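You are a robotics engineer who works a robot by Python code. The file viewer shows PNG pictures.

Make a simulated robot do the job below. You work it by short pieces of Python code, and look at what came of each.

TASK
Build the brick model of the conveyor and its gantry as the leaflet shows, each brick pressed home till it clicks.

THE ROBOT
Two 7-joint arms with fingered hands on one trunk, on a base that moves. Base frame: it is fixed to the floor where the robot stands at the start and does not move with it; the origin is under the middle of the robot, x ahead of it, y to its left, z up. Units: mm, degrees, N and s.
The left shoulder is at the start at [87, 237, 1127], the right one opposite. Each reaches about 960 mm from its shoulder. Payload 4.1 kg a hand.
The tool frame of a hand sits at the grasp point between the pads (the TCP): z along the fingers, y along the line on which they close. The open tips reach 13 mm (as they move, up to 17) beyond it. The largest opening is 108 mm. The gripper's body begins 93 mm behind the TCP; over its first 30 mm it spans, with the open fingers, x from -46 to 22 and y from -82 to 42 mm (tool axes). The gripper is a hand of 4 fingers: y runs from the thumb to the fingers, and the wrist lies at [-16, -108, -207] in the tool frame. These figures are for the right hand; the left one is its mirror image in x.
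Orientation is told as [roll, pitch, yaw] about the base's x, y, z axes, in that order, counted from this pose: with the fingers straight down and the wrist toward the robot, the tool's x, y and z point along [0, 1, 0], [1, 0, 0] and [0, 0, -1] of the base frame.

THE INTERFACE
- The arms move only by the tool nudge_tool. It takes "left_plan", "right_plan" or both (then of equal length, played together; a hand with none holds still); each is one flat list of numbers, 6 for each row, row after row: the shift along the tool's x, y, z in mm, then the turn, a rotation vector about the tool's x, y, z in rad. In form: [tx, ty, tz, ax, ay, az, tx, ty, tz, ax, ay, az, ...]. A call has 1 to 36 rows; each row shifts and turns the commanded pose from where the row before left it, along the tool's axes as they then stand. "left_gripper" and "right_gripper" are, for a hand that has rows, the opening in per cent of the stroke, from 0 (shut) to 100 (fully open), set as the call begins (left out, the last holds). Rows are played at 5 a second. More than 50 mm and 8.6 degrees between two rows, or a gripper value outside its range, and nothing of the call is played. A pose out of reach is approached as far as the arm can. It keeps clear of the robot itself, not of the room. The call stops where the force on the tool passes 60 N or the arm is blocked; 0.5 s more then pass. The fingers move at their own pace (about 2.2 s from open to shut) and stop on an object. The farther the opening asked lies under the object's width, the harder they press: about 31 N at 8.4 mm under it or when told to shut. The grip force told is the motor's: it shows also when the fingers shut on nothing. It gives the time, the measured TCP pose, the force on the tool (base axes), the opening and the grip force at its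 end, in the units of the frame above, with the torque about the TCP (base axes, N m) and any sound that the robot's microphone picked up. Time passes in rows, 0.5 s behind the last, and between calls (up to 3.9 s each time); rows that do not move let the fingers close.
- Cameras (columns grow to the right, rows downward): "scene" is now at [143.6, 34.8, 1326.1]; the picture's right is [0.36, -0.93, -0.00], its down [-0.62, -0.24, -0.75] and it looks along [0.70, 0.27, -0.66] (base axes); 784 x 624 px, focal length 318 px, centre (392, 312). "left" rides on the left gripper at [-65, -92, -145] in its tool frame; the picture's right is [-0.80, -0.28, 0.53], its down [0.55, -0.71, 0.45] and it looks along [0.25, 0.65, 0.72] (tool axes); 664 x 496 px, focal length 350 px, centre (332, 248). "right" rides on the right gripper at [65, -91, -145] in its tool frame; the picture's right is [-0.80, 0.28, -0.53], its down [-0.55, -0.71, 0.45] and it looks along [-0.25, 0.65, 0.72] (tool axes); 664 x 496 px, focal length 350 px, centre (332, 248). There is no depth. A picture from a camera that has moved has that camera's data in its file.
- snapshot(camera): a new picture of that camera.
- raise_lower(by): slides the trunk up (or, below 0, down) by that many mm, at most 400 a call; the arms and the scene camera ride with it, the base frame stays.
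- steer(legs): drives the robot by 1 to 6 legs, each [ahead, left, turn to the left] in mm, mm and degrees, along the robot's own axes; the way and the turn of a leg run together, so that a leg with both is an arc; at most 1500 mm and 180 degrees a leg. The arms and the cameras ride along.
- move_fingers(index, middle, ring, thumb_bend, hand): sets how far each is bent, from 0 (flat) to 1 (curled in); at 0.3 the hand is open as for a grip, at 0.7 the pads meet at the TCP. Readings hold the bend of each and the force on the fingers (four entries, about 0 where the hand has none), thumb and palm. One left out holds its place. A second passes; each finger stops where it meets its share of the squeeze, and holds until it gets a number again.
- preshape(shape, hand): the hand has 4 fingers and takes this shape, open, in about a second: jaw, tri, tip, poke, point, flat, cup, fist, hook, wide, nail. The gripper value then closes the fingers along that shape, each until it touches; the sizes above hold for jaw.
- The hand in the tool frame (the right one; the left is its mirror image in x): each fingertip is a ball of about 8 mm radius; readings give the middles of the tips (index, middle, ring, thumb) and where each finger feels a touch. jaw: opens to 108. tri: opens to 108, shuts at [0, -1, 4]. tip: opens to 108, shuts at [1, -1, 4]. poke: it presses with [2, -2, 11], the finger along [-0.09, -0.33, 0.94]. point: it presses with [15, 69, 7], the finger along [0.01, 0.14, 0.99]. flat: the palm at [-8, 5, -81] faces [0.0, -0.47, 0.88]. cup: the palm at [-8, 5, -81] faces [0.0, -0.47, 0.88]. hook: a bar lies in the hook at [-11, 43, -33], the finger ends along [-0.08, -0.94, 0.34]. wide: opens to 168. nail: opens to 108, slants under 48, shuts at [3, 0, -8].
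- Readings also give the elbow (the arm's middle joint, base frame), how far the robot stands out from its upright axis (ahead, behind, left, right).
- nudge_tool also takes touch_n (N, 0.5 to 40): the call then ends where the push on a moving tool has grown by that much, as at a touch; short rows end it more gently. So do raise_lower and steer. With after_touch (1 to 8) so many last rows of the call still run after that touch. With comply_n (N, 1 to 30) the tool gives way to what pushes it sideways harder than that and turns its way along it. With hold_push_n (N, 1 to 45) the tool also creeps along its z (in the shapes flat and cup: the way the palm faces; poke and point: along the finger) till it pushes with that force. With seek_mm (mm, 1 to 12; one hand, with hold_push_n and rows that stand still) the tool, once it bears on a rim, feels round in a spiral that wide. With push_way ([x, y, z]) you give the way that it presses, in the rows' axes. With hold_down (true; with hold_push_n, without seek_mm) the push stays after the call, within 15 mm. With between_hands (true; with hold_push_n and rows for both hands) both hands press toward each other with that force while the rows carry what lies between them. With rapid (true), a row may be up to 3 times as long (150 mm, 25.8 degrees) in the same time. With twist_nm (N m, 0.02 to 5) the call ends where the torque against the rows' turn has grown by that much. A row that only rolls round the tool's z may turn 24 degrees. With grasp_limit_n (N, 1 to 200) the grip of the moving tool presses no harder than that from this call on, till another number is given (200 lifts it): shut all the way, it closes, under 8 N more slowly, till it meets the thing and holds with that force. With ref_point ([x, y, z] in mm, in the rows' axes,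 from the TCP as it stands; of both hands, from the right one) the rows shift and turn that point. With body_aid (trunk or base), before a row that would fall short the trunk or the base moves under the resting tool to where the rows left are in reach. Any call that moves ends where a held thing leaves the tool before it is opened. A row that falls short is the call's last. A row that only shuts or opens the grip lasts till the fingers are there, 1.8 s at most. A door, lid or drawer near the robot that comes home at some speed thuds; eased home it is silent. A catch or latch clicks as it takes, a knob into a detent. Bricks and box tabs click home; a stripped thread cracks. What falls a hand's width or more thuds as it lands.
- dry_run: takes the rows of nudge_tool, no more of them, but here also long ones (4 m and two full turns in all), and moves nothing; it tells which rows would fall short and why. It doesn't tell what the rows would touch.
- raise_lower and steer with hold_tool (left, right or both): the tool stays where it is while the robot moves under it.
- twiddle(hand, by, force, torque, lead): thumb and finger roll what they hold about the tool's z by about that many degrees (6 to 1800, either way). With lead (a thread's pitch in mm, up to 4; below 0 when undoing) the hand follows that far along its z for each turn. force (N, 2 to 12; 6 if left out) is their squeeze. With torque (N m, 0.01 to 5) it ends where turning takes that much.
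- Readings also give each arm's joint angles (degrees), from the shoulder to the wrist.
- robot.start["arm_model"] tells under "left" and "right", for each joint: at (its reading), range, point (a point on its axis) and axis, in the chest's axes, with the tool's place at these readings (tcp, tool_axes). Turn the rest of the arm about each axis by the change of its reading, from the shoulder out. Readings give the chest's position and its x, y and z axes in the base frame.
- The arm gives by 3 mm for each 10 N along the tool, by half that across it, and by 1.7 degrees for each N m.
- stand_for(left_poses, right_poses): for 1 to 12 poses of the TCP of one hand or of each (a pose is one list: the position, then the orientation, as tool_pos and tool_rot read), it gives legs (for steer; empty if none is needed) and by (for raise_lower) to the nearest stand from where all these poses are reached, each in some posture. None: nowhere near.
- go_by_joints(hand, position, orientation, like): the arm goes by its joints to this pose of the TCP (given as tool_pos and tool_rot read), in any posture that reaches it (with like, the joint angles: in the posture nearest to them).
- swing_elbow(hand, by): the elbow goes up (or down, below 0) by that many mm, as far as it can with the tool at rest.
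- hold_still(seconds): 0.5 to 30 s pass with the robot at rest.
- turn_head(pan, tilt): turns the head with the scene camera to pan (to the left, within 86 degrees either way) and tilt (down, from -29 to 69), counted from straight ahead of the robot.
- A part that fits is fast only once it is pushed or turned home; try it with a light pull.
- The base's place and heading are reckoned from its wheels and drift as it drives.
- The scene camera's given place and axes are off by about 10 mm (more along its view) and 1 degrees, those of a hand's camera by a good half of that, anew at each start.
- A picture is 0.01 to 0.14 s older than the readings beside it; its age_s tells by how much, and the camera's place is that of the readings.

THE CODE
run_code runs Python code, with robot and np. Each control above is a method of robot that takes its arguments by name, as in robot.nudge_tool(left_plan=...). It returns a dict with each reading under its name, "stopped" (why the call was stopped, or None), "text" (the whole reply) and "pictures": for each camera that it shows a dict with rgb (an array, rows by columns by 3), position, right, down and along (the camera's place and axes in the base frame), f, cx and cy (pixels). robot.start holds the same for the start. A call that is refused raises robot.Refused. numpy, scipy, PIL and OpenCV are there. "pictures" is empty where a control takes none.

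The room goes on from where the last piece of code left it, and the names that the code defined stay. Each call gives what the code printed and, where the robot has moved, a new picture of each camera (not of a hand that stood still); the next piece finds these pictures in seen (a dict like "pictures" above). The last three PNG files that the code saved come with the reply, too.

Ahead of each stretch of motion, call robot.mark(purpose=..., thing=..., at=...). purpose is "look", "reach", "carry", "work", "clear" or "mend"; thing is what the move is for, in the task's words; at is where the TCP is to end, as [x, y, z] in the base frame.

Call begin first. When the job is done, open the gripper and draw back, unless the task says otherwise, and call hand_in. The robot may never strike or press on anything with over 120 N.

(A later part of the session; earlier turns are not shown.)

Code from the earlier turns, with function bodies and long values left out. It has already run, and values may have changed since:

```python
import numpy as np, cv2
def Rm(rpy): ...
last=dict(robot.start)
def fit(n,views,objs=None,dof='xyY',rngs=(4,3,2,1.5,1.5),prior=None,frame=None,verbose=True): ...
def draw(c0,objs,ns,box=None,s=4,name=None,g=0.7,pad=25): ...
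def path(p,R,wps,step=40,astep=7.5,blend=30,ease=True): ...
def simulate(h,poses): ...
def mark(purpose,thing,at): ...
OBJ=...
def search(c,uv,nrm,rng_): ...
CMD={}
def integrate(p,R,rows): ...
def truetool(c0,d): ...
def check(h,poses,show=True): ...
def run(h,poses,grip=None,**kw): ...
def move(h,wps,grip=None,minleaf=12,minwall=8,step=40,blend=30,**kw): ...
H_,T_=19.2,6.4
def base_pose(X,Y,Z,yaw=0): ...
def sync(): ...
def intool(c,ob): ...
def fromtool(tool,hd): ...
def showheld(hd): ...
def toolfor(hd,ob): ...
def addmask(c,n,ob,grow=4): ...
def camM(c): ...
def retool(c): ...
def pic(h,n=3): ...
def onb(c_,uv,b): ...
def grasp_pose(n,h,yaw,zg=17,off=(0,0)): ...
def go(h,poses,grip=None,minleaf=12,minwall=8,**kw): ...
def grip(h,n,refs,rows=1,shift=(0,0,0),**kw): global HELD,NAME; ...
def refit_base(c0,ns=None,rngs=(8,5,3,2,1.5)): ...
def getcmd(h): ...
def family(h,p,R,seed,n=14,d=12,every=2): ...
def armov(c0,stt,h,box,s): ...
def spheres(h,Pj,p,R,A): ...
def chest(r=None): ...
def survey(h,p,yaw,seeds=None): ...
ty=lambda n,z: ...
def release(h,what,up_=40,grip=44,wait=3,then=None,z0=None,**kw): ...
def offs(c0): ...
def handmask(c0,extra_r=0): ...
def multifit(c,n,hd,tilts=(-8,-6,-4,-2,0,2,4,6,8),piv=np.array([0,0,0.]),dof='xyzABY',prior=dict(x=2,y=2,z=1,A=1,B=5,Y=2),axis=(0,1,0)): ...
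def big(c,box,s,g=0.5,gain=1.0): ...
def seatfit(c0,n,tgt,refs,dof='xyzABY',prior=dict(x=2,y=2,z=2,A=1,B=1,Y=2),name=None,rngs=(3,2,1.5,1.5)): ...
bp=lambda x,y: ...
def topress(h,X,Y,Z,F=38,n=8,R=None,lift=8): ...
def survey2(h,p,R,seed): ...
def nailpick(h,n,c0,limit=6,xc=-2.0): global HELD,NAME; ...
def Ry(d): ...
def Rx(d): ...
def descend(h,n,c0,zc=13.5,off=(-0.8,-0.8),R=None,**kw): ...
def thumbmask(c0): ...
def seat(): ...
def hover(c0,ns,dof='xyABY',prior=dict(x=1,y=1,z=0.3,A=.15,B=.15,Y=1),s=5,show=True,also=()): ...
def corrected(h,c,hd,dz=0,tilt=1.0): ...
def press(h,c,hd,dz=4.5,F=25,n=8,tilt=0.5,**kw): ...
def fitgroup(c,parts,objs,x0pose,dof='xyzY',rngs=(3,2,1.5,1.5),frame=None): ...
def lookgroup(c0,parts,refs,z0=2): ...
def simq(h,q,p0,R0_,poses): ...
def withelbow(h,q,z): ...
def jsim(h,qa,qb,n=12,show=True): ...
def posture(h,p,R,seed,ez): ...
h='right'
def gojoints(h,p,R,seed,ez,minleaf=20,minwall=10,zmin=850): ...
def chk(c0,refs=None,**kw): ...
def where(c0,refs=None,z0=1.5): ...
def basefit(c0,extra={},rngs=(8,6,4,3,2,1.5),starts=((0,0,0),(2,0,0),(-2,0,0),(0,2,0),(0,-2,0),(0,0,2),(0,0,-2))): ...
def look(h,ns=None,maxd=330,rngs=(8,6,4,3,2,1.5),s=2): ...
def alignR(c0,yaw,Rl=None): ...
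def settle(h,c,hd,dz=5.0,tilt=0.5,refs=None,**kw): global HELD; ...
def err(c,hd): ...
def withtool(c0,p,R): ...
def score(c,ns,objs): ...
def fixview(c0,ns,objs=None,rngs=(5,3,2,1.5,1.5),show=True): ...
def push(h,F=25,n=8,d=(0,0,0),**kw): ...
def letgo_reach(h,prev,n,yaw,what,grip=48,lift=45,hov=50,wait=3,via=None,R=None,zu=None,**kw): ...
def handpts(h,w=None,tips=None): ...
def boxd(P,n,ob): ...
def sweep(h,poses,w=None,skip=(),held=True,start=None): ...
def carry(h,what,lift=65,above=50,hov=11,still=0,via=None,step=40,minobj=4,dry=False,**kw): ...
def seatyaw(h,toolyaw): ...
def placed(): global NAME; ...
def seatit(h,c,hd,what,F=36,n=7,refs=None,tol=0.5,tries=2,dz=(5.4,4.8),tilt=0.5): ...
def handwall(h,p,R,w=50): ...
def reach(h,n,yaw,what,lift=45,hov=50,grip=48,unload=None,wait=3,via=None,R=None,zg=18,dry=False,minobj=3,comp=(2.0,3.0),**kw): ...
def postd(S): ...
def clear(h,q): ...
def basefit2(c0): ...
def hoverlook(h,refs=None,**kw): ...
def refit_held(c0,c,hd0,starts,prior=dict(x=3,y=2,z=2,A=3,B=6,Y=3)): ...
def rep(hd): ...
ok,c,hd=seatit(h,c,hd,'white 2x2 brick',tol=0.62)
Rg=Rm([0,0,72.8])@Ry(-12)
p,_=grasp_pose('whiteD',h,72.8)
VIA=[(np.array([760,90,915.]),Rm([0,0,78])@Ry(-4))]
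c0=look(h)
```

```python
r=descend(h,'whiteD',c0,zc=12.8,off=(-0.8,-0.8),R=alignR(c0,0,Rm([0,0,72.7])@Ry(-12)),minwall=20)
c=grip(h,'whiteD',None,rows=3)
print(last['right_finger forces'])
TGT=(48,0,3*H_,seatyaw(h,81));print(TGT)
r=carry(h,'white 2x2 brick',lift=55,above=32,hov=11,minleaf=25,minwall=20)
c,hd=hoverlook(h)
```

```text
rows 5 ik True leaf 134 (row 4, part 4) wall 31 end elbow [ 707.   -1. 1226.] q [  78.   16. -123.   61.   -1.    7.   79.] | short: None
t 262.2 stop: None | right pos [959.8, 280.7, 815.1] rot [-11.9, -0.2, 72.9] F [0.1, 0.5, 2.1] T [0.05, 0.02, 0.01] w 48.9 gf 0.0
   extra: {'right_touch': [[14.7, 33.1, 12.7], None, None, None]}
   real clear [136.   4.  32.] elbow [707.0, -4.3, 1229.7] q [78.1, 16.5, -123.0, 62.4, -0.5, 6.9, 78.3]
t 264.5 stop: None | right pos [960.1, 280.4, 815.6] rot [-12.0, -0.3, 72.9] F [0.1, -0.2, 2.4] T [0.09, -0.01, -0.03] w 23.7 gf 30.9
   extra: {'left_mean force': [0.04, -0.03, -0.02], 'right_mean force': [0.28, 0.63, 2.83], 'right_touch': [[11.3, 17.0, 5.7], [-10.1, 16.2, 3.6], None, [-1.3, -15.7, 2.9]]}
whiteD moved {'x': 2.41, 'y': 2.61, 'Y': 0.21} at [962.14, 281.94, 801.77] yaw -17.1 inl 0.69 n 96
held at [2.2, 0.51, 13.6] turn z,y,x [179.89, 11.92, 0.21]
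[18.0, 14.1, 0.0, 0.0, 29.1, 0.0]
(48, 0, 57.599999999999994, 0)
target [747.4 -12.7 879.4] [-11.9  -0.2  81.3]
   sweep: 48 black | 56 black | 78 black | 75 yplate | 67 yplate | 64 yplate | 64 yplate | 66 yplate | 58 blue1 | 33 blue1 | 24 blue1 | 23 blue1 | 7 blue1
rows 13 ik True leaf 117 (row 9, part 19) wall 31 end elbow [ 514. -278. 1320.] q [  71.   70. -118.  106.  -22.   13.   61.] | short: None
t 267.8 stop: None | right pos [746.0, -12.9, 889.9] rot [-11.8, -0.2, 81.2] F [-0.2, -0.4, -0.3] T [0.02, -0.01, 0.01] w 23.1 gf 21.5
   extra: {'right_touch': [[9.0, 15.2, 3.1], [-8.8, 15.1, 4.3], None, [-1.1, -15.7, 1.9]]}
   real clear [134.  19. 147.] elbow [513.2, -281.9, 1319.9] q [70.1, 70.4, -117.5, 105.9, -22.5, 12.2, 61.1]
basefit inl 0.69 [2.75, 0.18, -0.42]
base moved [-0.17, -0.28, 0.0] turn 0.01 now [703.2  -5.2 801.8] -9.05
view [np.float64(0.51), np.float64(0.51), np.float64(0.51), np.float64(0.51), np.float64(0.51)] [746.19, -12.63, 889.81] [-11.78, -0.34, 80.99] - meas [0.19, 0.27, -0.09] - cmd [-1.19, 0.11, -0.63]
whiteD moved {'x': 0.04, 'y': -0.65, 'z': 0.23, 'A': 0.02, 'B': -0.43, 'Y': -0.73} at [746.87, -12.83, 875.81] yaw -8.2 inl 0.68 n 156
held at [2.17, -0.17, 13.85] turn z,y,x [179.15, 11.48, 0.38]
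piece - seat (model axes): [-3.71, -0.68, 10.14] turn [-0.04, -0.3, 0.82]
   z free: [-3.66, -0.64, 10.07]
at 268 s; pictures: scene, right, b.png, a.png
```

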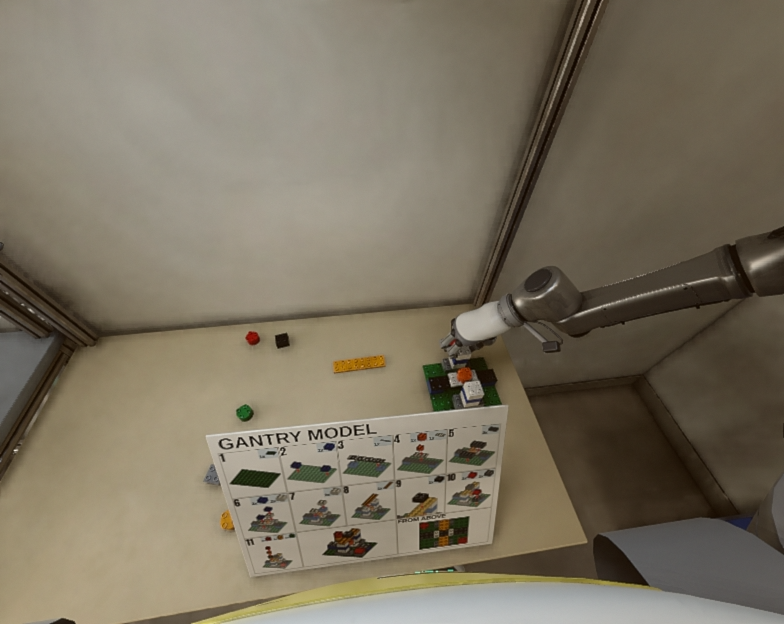

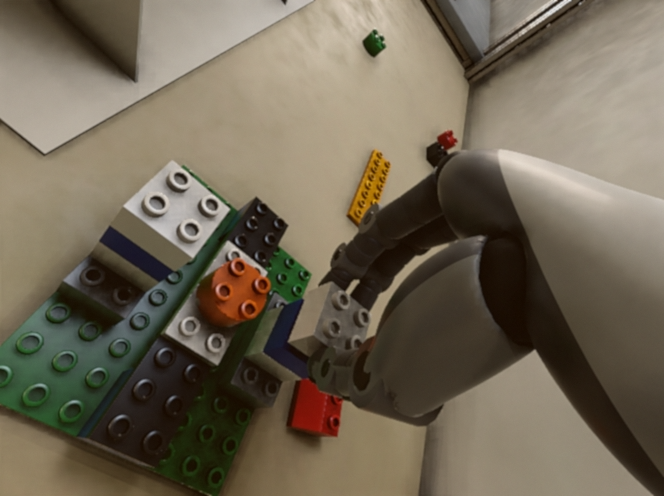

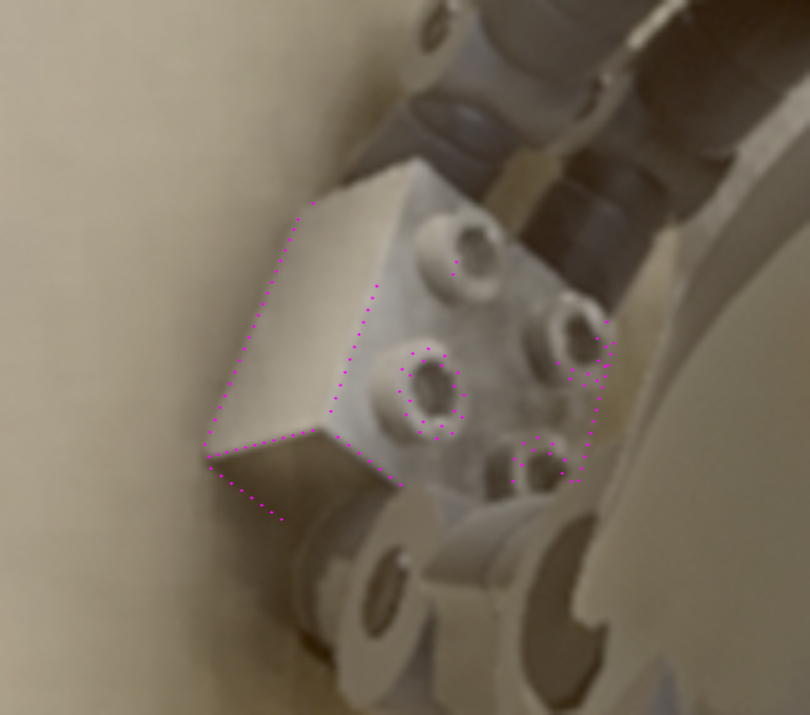

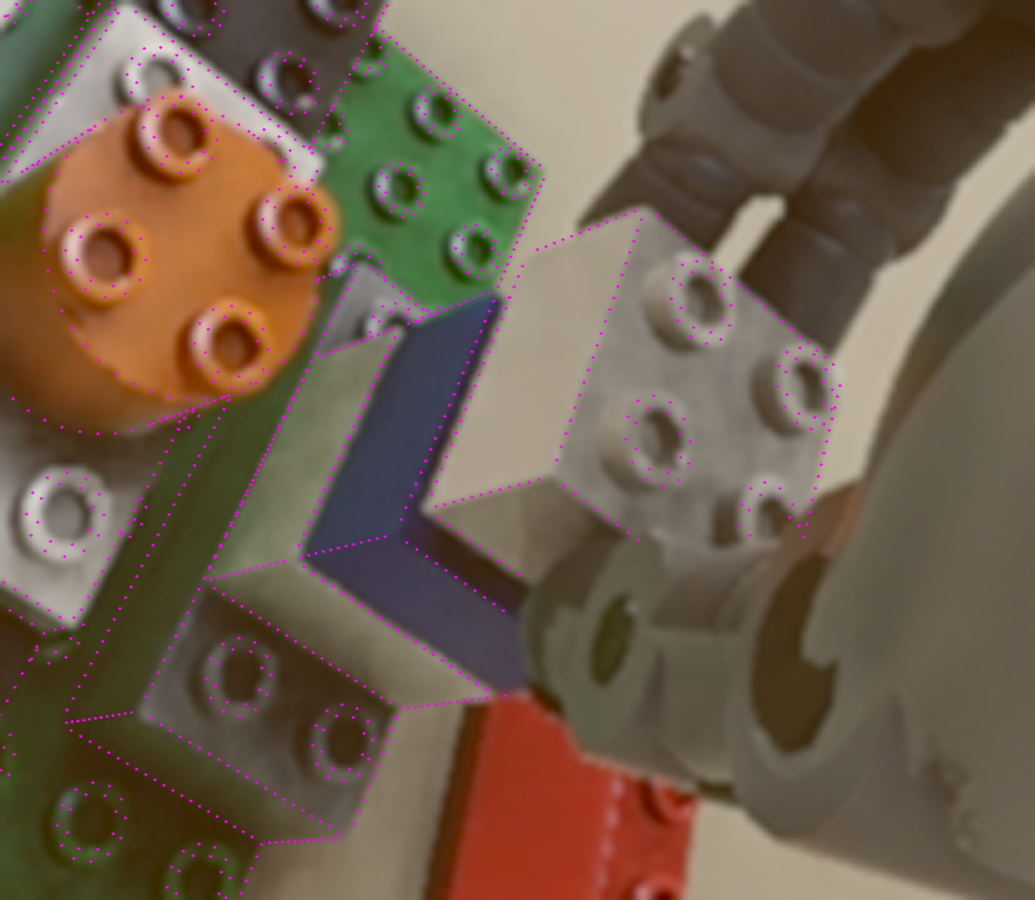

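```python
ok,c,hd=seatit(h,c,hd,'white 2x2 brick',tol=0.72,dz=(5.0,4.7))
```

```text
t 268.5 stop: None | right pos [748.6, -11.5, 883.6] rot [-11.7, -0.1, 80.5] F [-0.7, 0.2, -1.0] T [-0.03, 0.01, 0.01] w 24.1 gf 21.5
   extra: {'right_touch': [[8.7, 14.8, 3.8], [-9.2, 15.5, 3.7], None, [-0.9, -15.8, 3.9]]}
view [np.float64(0.51), np.float64(0.51), np.float64(0.51), np.float64(0.51), np.float64(0.51)] [749.48, -12.35, 884.42] [-11.78, -0.3, 80.47] - meas [0.88, -0.85, 0.82] - cmd [-1.7, 0.3, -0.87]
whiteD moved {'x': -0.09, 'y': -0.0, 'z': 0.01, 'A': 0.04, 'B': -0.29, 'Y': 0.01} at [750.3, -12.6, 870.44] yaw -8.8 inl 0.70 n 155
held at [2.03, -0.18, 13.86] turn z,y,x [179.16, 11.2, 0.41]
piece - seat (model axes): [-0.35, 0.08, 4.76] turn [-0.12, -0.58, 0.28]
   z free: [-0.33, 0.1, 4.73]
t 270.4 stop: None | right pos [750.3, -10.8, 875.2] rot [-12.2, -0.2, 80.6] F [-1.7, -2.0, 33.3] T [-0.03, -0.04, -0.03] w 25.7 gf 31.1
   extra: {'left_mean force': [0.05, -0.14, 0.05], 'right_mean force': [-1.57, -2.0, 26.39], 'right_touch': [[8.6, 12.6, 3.3], [-8.7, 14.1, 2.7], None, [-1.3, -17.6, 3.2]], 'heard': 'click'}
HEARD click cmd moved [ -1.6  -0.2 -23.3]
view [np.float64(0.52), np.float64(0.52), np.float64(0.52)] [750.66, -10.65, 874.93] [-12.29, -0.38, 80.54] - meas [0.36, 0.15, -0.27] - cmd [1.04, 2.22, 12.93]
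   z [0.09] cost 0.034
   xyzY [0.16, 0.09, -0.1, 0.23] cost 0.030
   zAB [-0.08, -0.17, 0.45] cost 0.031
at 270 s; pictures: scene, right, a.png
```

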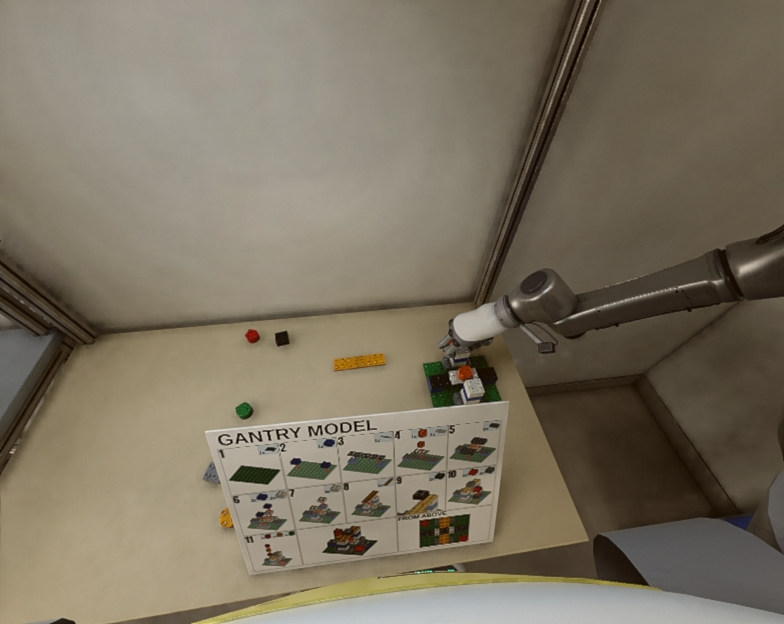

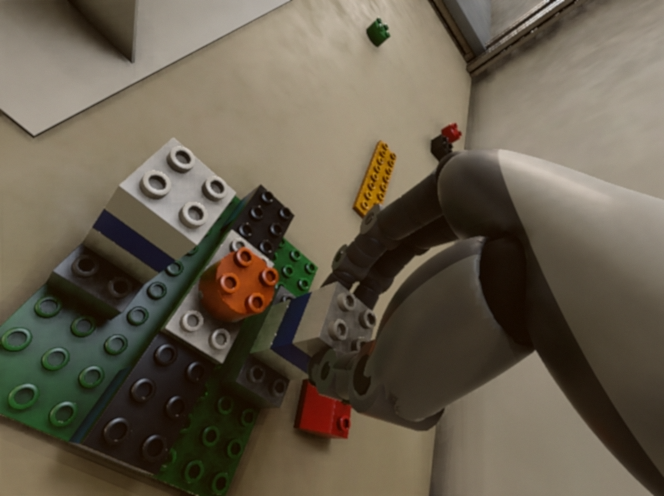

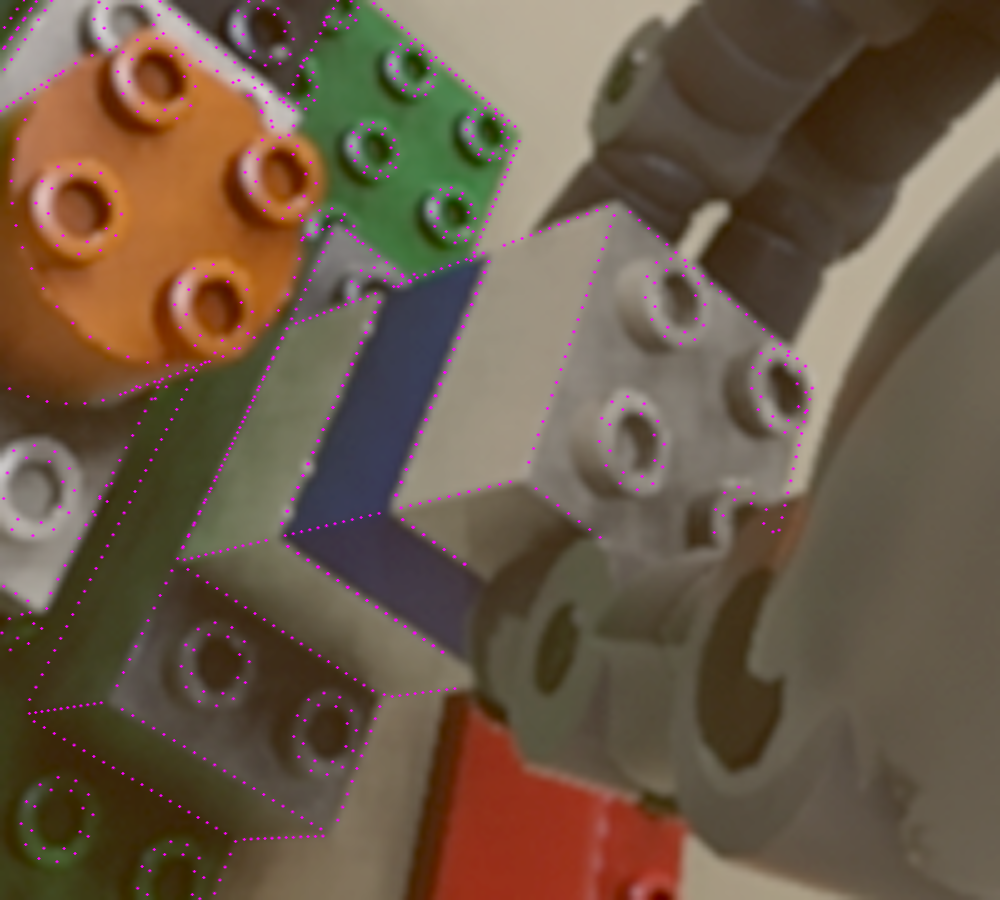

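```python
placed()
for y in (-9.2,170.8):
    try:
        VIA=[(np.array([790,70,905.]),Rm([0,0,60 if y<0 else 110])@Ry(-4))]
        reach(h,'yplate',y,'yellow plate',lift=34,hov=45,grip=42,zg=12,via=VIA,dry=True)
        p,R=grasp_pose('yplate',h,y,zg=12);p0,R0=CMD[h];q=np.r_[p0[:2],878]
        poses=path(q,R0,[(q+[0,0,34],R0)]+VIA+[(p+[0,0,45],R),(p,R)],blend=25);o=simulate(h,poses);print([round(x[1]) for x in o],[round(x[3]) for x in o],o[-1][5].round(),o[-1][6].round())
    except Exception as e:print(e)
```

```text
sweep: 3 whiteD | 2 whiteD | 7 whiteD | 8 whiteD | 25 whiteD | 42 whiteD | 55 whiteD | 63 kplate | 60 yplate | 55 yplate | 51 yplate | 46 yplate | 42 yplate | 39 yplate | 36 yplate
rows 18 ik True leaf 47 (row 17, part 12) wall 126 end elbow [ 681.  -80. 1231.] q [  74.   29. -113.  111.   23.  -72.  124.] | short: None
[136, 118, 98, 90, 89, 85, 83, 82, 75, 67, 60, 54, 50, 48, 55, 59] [140, 139, 141, 147, 145, 143, 141, 139, 136, 133, 131, 129, 127, 126, 126, 126] [ 675.  -70. 1199.] [  70.   26. -115.  105.   19.  -70.  125.]
   sweep: 3 whiteD | 3 whiteD | 9 whiteD | 9 whiteD | 17 whiteD | 35 whiteD | 52 whiteD | 70 whiteD | 65 yplate | 59 yplate | 54 yplate | 49 yplate | 44 yplate | 39 yplate | 36 yplate
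rows 18 ik True leaf 134 (row 3, part 19) wall -1 end elbow [ 716.   45. 1254.] q [  84.   11. -127.   47.  -30.   79.   28.] | short: None
[136, 138, 147, 160, 176, 181, 180, 181, 182, 185, 178, 170, 162, 154, 132, 116] [140, 127, 107, 88, 68, 54, 56, 56, 44, 31, 21, 12, 5, 1, 1, 2] [ 705.   61. 1210.] [  79.    6. -129.   38.  -30.   80.   25.]
at 270 s; pictures: scene
```

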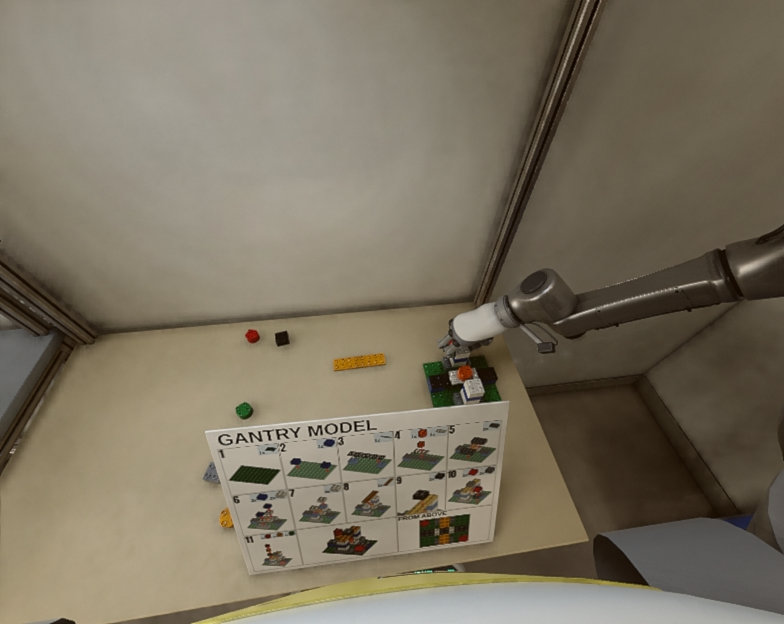

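```python
VIA=[(np.array([790,70,912.]),Rm([0,0,60])@Ry(-4))]
Rg=Rm([0,0,-9.2])
r=reach(h,'yplate',-9.2,'yellow plate',lift=44,hov=36,grip=44,zg=12,via=VIA,comp=(-0.5,2.5),minleaf=30)
c0=look(h,['yplate'])
print(last['right_fingertips'],offs(c0))
```

```text
sweep: 4 whiteD | 6 whiteD | 16 whiteD | 16 whiteD | 25 whiteD | 42 whiteD | 54 whiteD | 64 kplate | 60 yplate | 54 yplate | 48 yplate | 42 yplate | 36 yplate | 31 yplate | 28 yplate
rows 18 ik True leaf 50 (row 17, part 11) wall 126 end elbow [ 681.  -77. 1226.] q [  74.   28. -114.  110.   22.  -72.  124.] | short: None
t 274.6 stop: None | right pos [829.8, 213.1, 847.6] rot [0.0, 0.0, -9.4] F [-0.5, -0.6, -0.2] T [0.02, 0.01, -0.02] w 47.3 gf 0.0
   real clear [ 49.  11. 127.] elbow [684.4, -81.4, 1222.3] q [73.7, 28.3, -113.1, 110.9, 21.6, -73.3, 124.6]
yplate moved {'x': -0.45, 'y': -0.8, 'Y': -0.05} at [828.39, 212.22, 801.77] yaw -9.2 inl 0.72 n 380
[[8.8, 31.6, 4.8], [-10.4, 31.1, 5.1], [-27.6, -8.4, -59.6], [-2.9, -32.4, 2.5]] [0.  0.4 1.6]
at 275 s; pictures: scene, right, b.png
```

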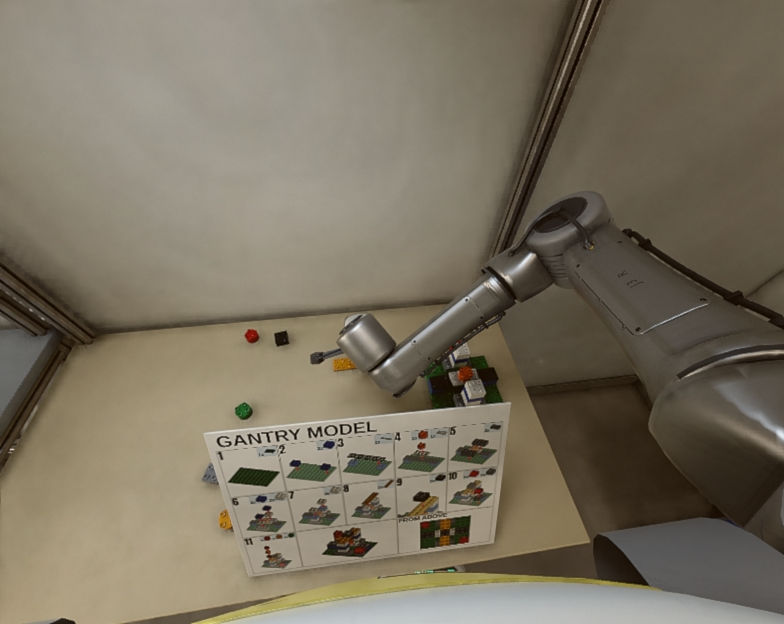

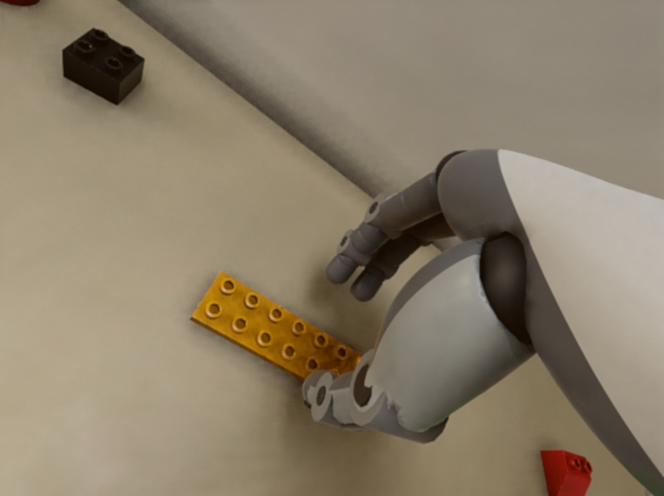

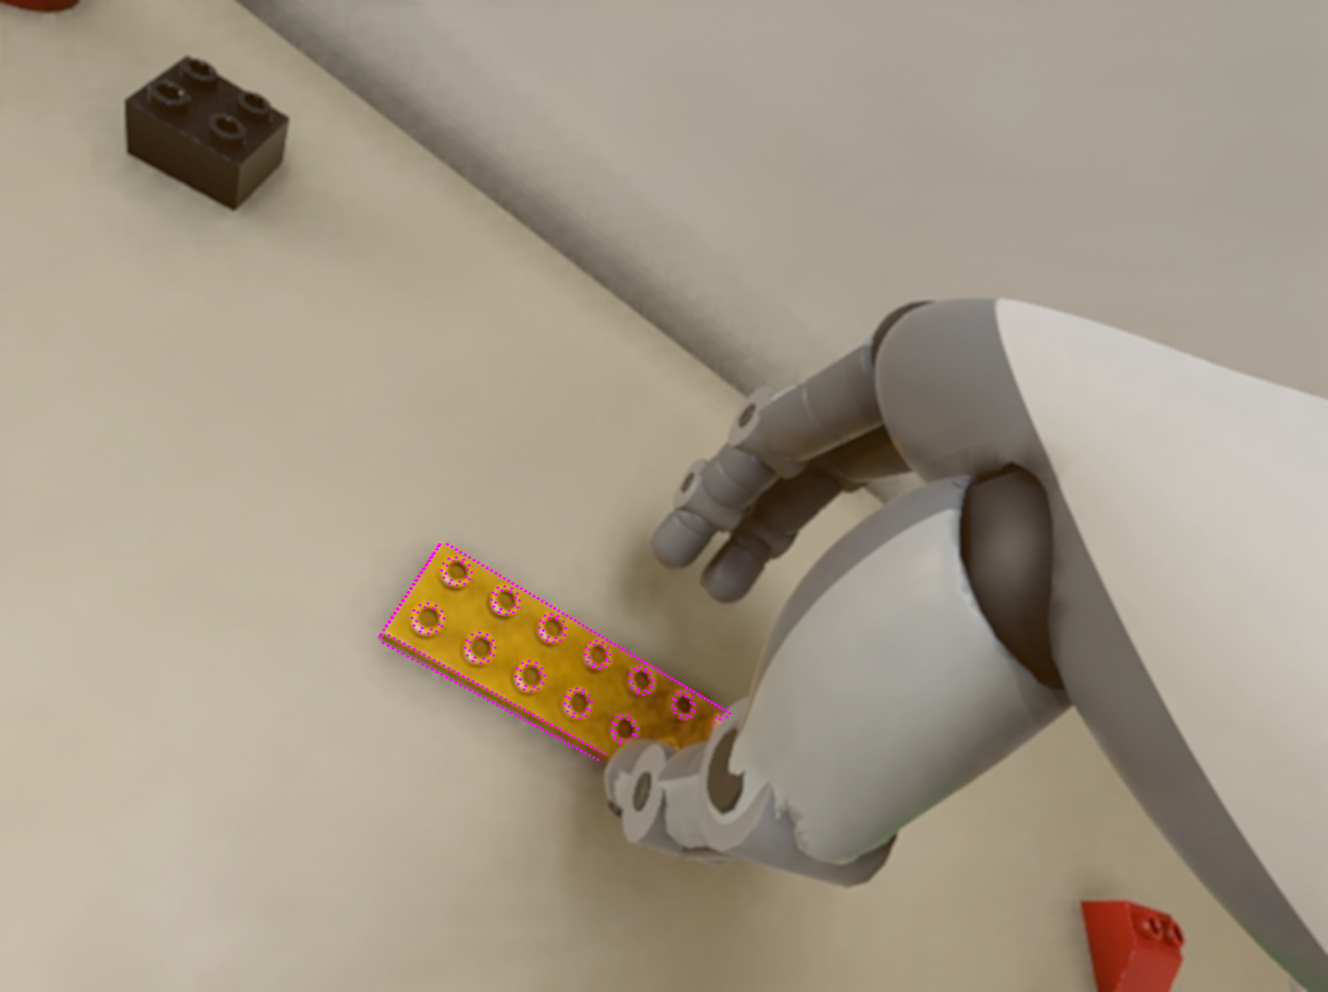

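```python
r=descend(h,'yplate',c0,zc=10.5,off=(-0.6,-0.6),R=alignR(c0,-9.2),grip=38,minleaf=30)
r=push(h,5,3);print(r['right_touch'],r['right_finger forces'],r['right_fingertips'])
c1=pic(h,4);fit('yplate',[c1]);showheld(intool(c1,OBJ['yplate']))
draw(c1,OBJ,['yplate'],s=4,name='a.png',pad=50)
```

```text
rows 4 ik True leaf 52 (row 0, part 11) wall 126 end elbow [ 679.  -74. 1201.] q [  71.   27. -115.  106.   19.  -71.  125.] | short: None
t 276.5 stop: None | right pos [828.3, 211.1, 817.4] rot [-0.1, 0.0, -9.3] F [-0.3, -0.4, -0.6] T [0.01, 0.02, 0.0] w 39.7 gf 0.1
   real clear [ 56.  10. 129.] elbow [678.4, -73.3, 1200.4] q [70.8, 26.7, -114.8, 106.7, 18.8, -71.3, 125.3]
t 277.4 stop: None | right pos [828.0, 212.6, 813.5] rot [-0.1, 0.0, -9.3] F [-0.2, 0.1, 2.4] T [0.03, 0.05, 0.01] w 39.6 gf 0.0
   extra: {'left_mean force': [0.01, 0.25, 0.15], 'right_mean force': [0.26, -0.1, 0.29], 'right_touch': [[14.3, 28.7, 12.6], None, None, [1.4, -33.4, 13.6]]}
HEARD None cmd moved [-1.  -0.3 -5.5]
[[14.3, 28.7, 12.6], None, None, [1.4, -33.4, 13.6]] [0.9, 0.1, 0.1, 0.0, 1.4, 0.0] [[9.2, 28.0, 4.5], [-10.2, 28.0, 3.8], [-27.1, -8.6, -58.9], [-2.0, -29.2, 3.1]]
yplate moved {'x': -0.88, 'y': -0.33, 'Y': 0.03} at [827.52, 211.89, 801.77] yaw -9.2 inl 0.67 n 361
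held at [-0.04, 1.21, 11.98] turn z,y,x [89.91, 0.06, 0.11]
at 277 s; pictures: scene, right, a.png
```

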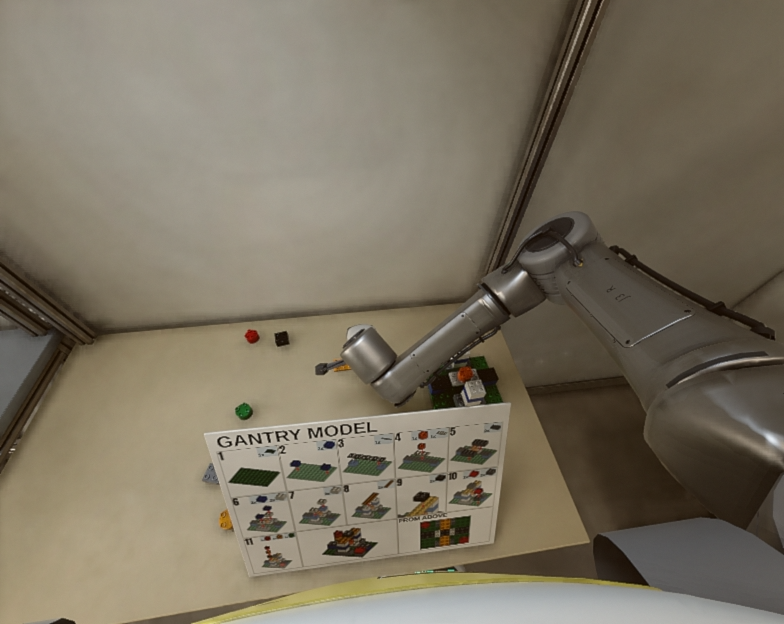

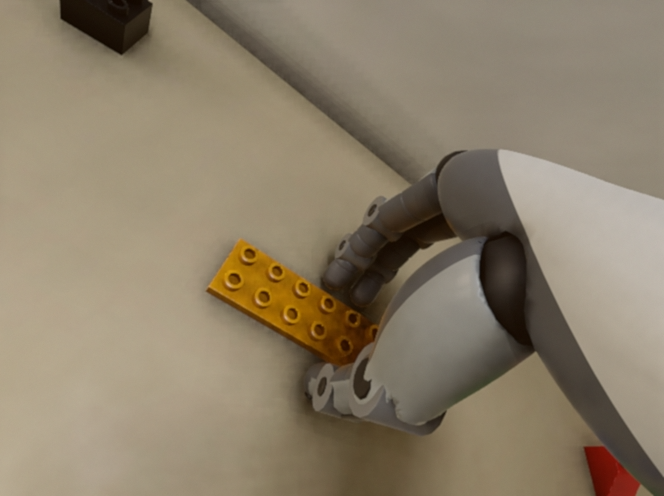

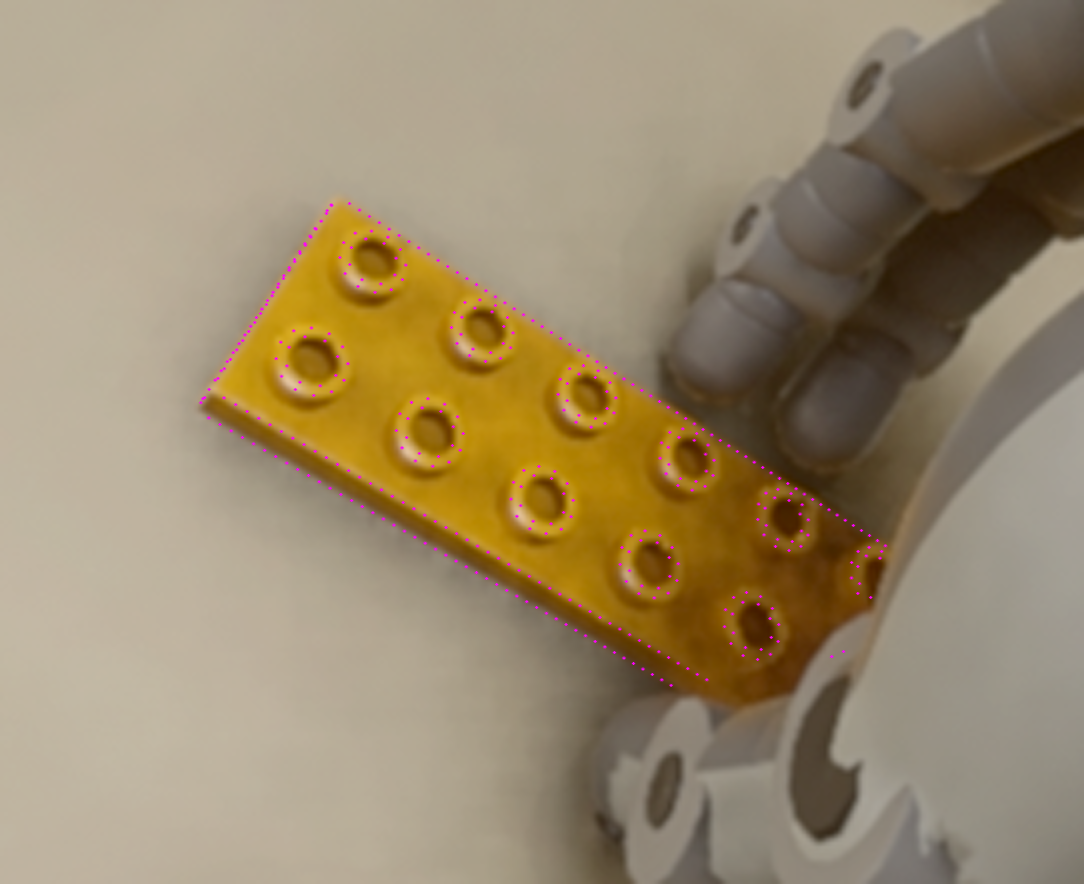

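```python
r=push(h,4,4,grip=0,grasp_limit_n=7);print(r['right_touch'],r['right_finger forces'],r['right_fingertips'])
c2=pic(h,6);o=dict(OBJ);fit('yplate',[c2],objs=o,dof='xyzABY',prior=dict(x=3,y=3,z=.5,A=2,B=2,Y=3),frame=c2['tool'][1]);showheld(intool(c2,o['yplate']))
draw(c2,o,['yplate'],s=4,name='a.png',pad=50)
```

```text
t 278.9 stop: None | right pos [828.8, 212.7, 814.2] rot [-0.1, 0.0, -9.3] F [0.1, -1.0, 3.1] T [-0.02, 0.0, -0.01] w 23.6 gf 5.2
   extra: {'left_mean force': [0.12, -0.15, -0.06], 'right_mean force': [-0.27, -0.51, 4.52], 'right_touch': [[9.5, 14.4, 8.3], [-9.0, 13.7, 8.5], None, [-0.8, -16.6, 7.1]]}
HEARD None cmd moved [ 0.2 -0.1  0. ]
[[9.5, 14.4, 8.3], [-9.0, 13.7, 8.5], None, [-0.8, -16.6, 7.1]] [2.7, 2.0, 0.0, 0.0, 4.9, 0.0] [[9.0, 18.4, 4.8], [-8.7, 19.2, 4.1], [-26.5, -7.4, -62.9], [-1.2, -22.0, 3.1]]
yplate moved {'x': 0.22, 'y': -0.72, 'z': -0.02, 'A': -0.41, 'B': -0.19, 'Y': -0.06} at [826.86, 212.21, 801.79] yaw -9.1 inl 0.67 n 297
held at [-0.27, -1.87, 12.29] turn z,y,x [89.84, -0.16, -0.25]
at 279 s; pictures: scene, right, a.png
```

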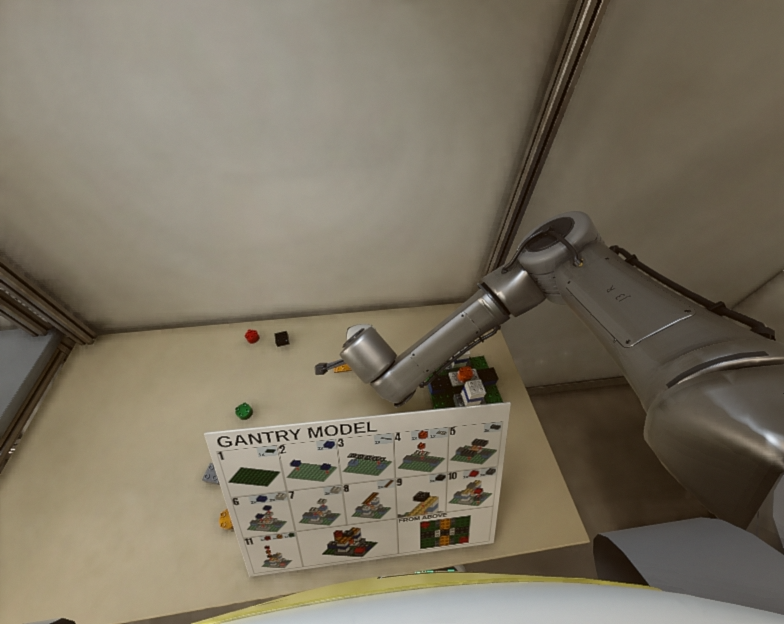

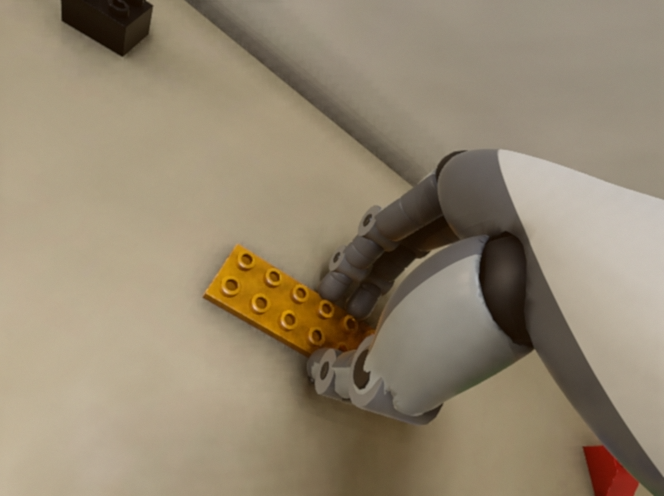

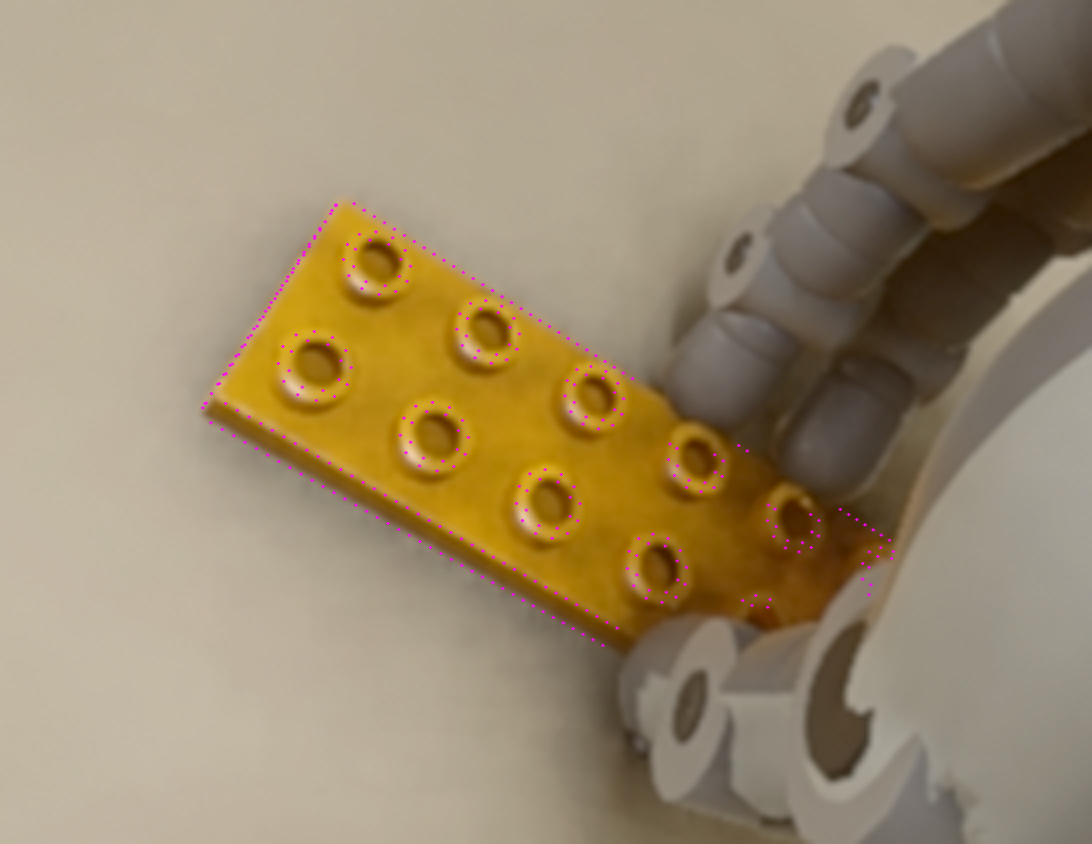

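```python
HELD=intool(c2,o['yplate']);NAME='yplate';YP0=o['yplate'];del OBJ['yplate']
TGT=(0,0,4*H_,seatyaw(h,81));print(TGT)
mark('carry','yellow plate',toolfor(HELD,seat())[0])
p,R=CMD[h];r=run(h,[(p+[0,0,6],R),(p+[0,0,13],R)]);print(r.get('right_touch'),r['right_finger forces'],r['right_fingertips'])
c3=pic(h,6);best=None
for dz in (0,2,4,11):
    o=dict(OBJ);o[NAME]=fromtool(c3['tool'],(HELD[0],HELD[1]+[0,0,dz]));q=fit(NAME,[c3],objs=o,dof='xyzABY',prior=dict(x=1,y=1,z=3,A=5,B=5,Y=3),frame=c3['tool'][1],verbose=False);print(round(q,2),end=' ');showheld(intool(c3,o[NAME]))
    if best is None or q>best[0]:best=(q,o)
draw(c3,best[1],['yplate'],s=4,name='a.png',pad=50)
```

```text
(0, 0, 76.8, 90)
t 280.1 stop: stopped in row 2 (right hand): the held thing left the tool; the commanded pose is now the measured one | right pos [830.1, 213.3, 824.2] rot [-0.1, 0.0, -9.3] F [0.1, 0.6, -0.1] T [0.0, 0.01, -0.01] w 6.8 gf 0.1
   extra: {'stopped in row 2 (right hand)': 'the held thing left the tool; the commanded pose is now the measured one'}
None [0.0, 0.0, 0.0, 0.0, 0.0, 0.0] [[9.0, 9.4, 4.0], [-9.0, 10.8, 4.3], [-26.9, -8.6, -59.8], [0.4, -13.2, 3.1]]
0.33 held at [0.32, -1.76, 10.34] turn z,y,x [88.78, -1.79, -0.82]
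0.32 held at [0.28, -0.9, 14.54] turn z,y,x [89.29, -0.71, 1.18]
0.44 held at [0.49, -11.96, 2.15] turn z,y,x [89.5, -0.48, 15.62]
0.74 held at [0.01, -3.21, 23.58] turn z,y,x [89.14, 0.14, -0.41]
at 280 s; pictures: scene, right, a.png
```

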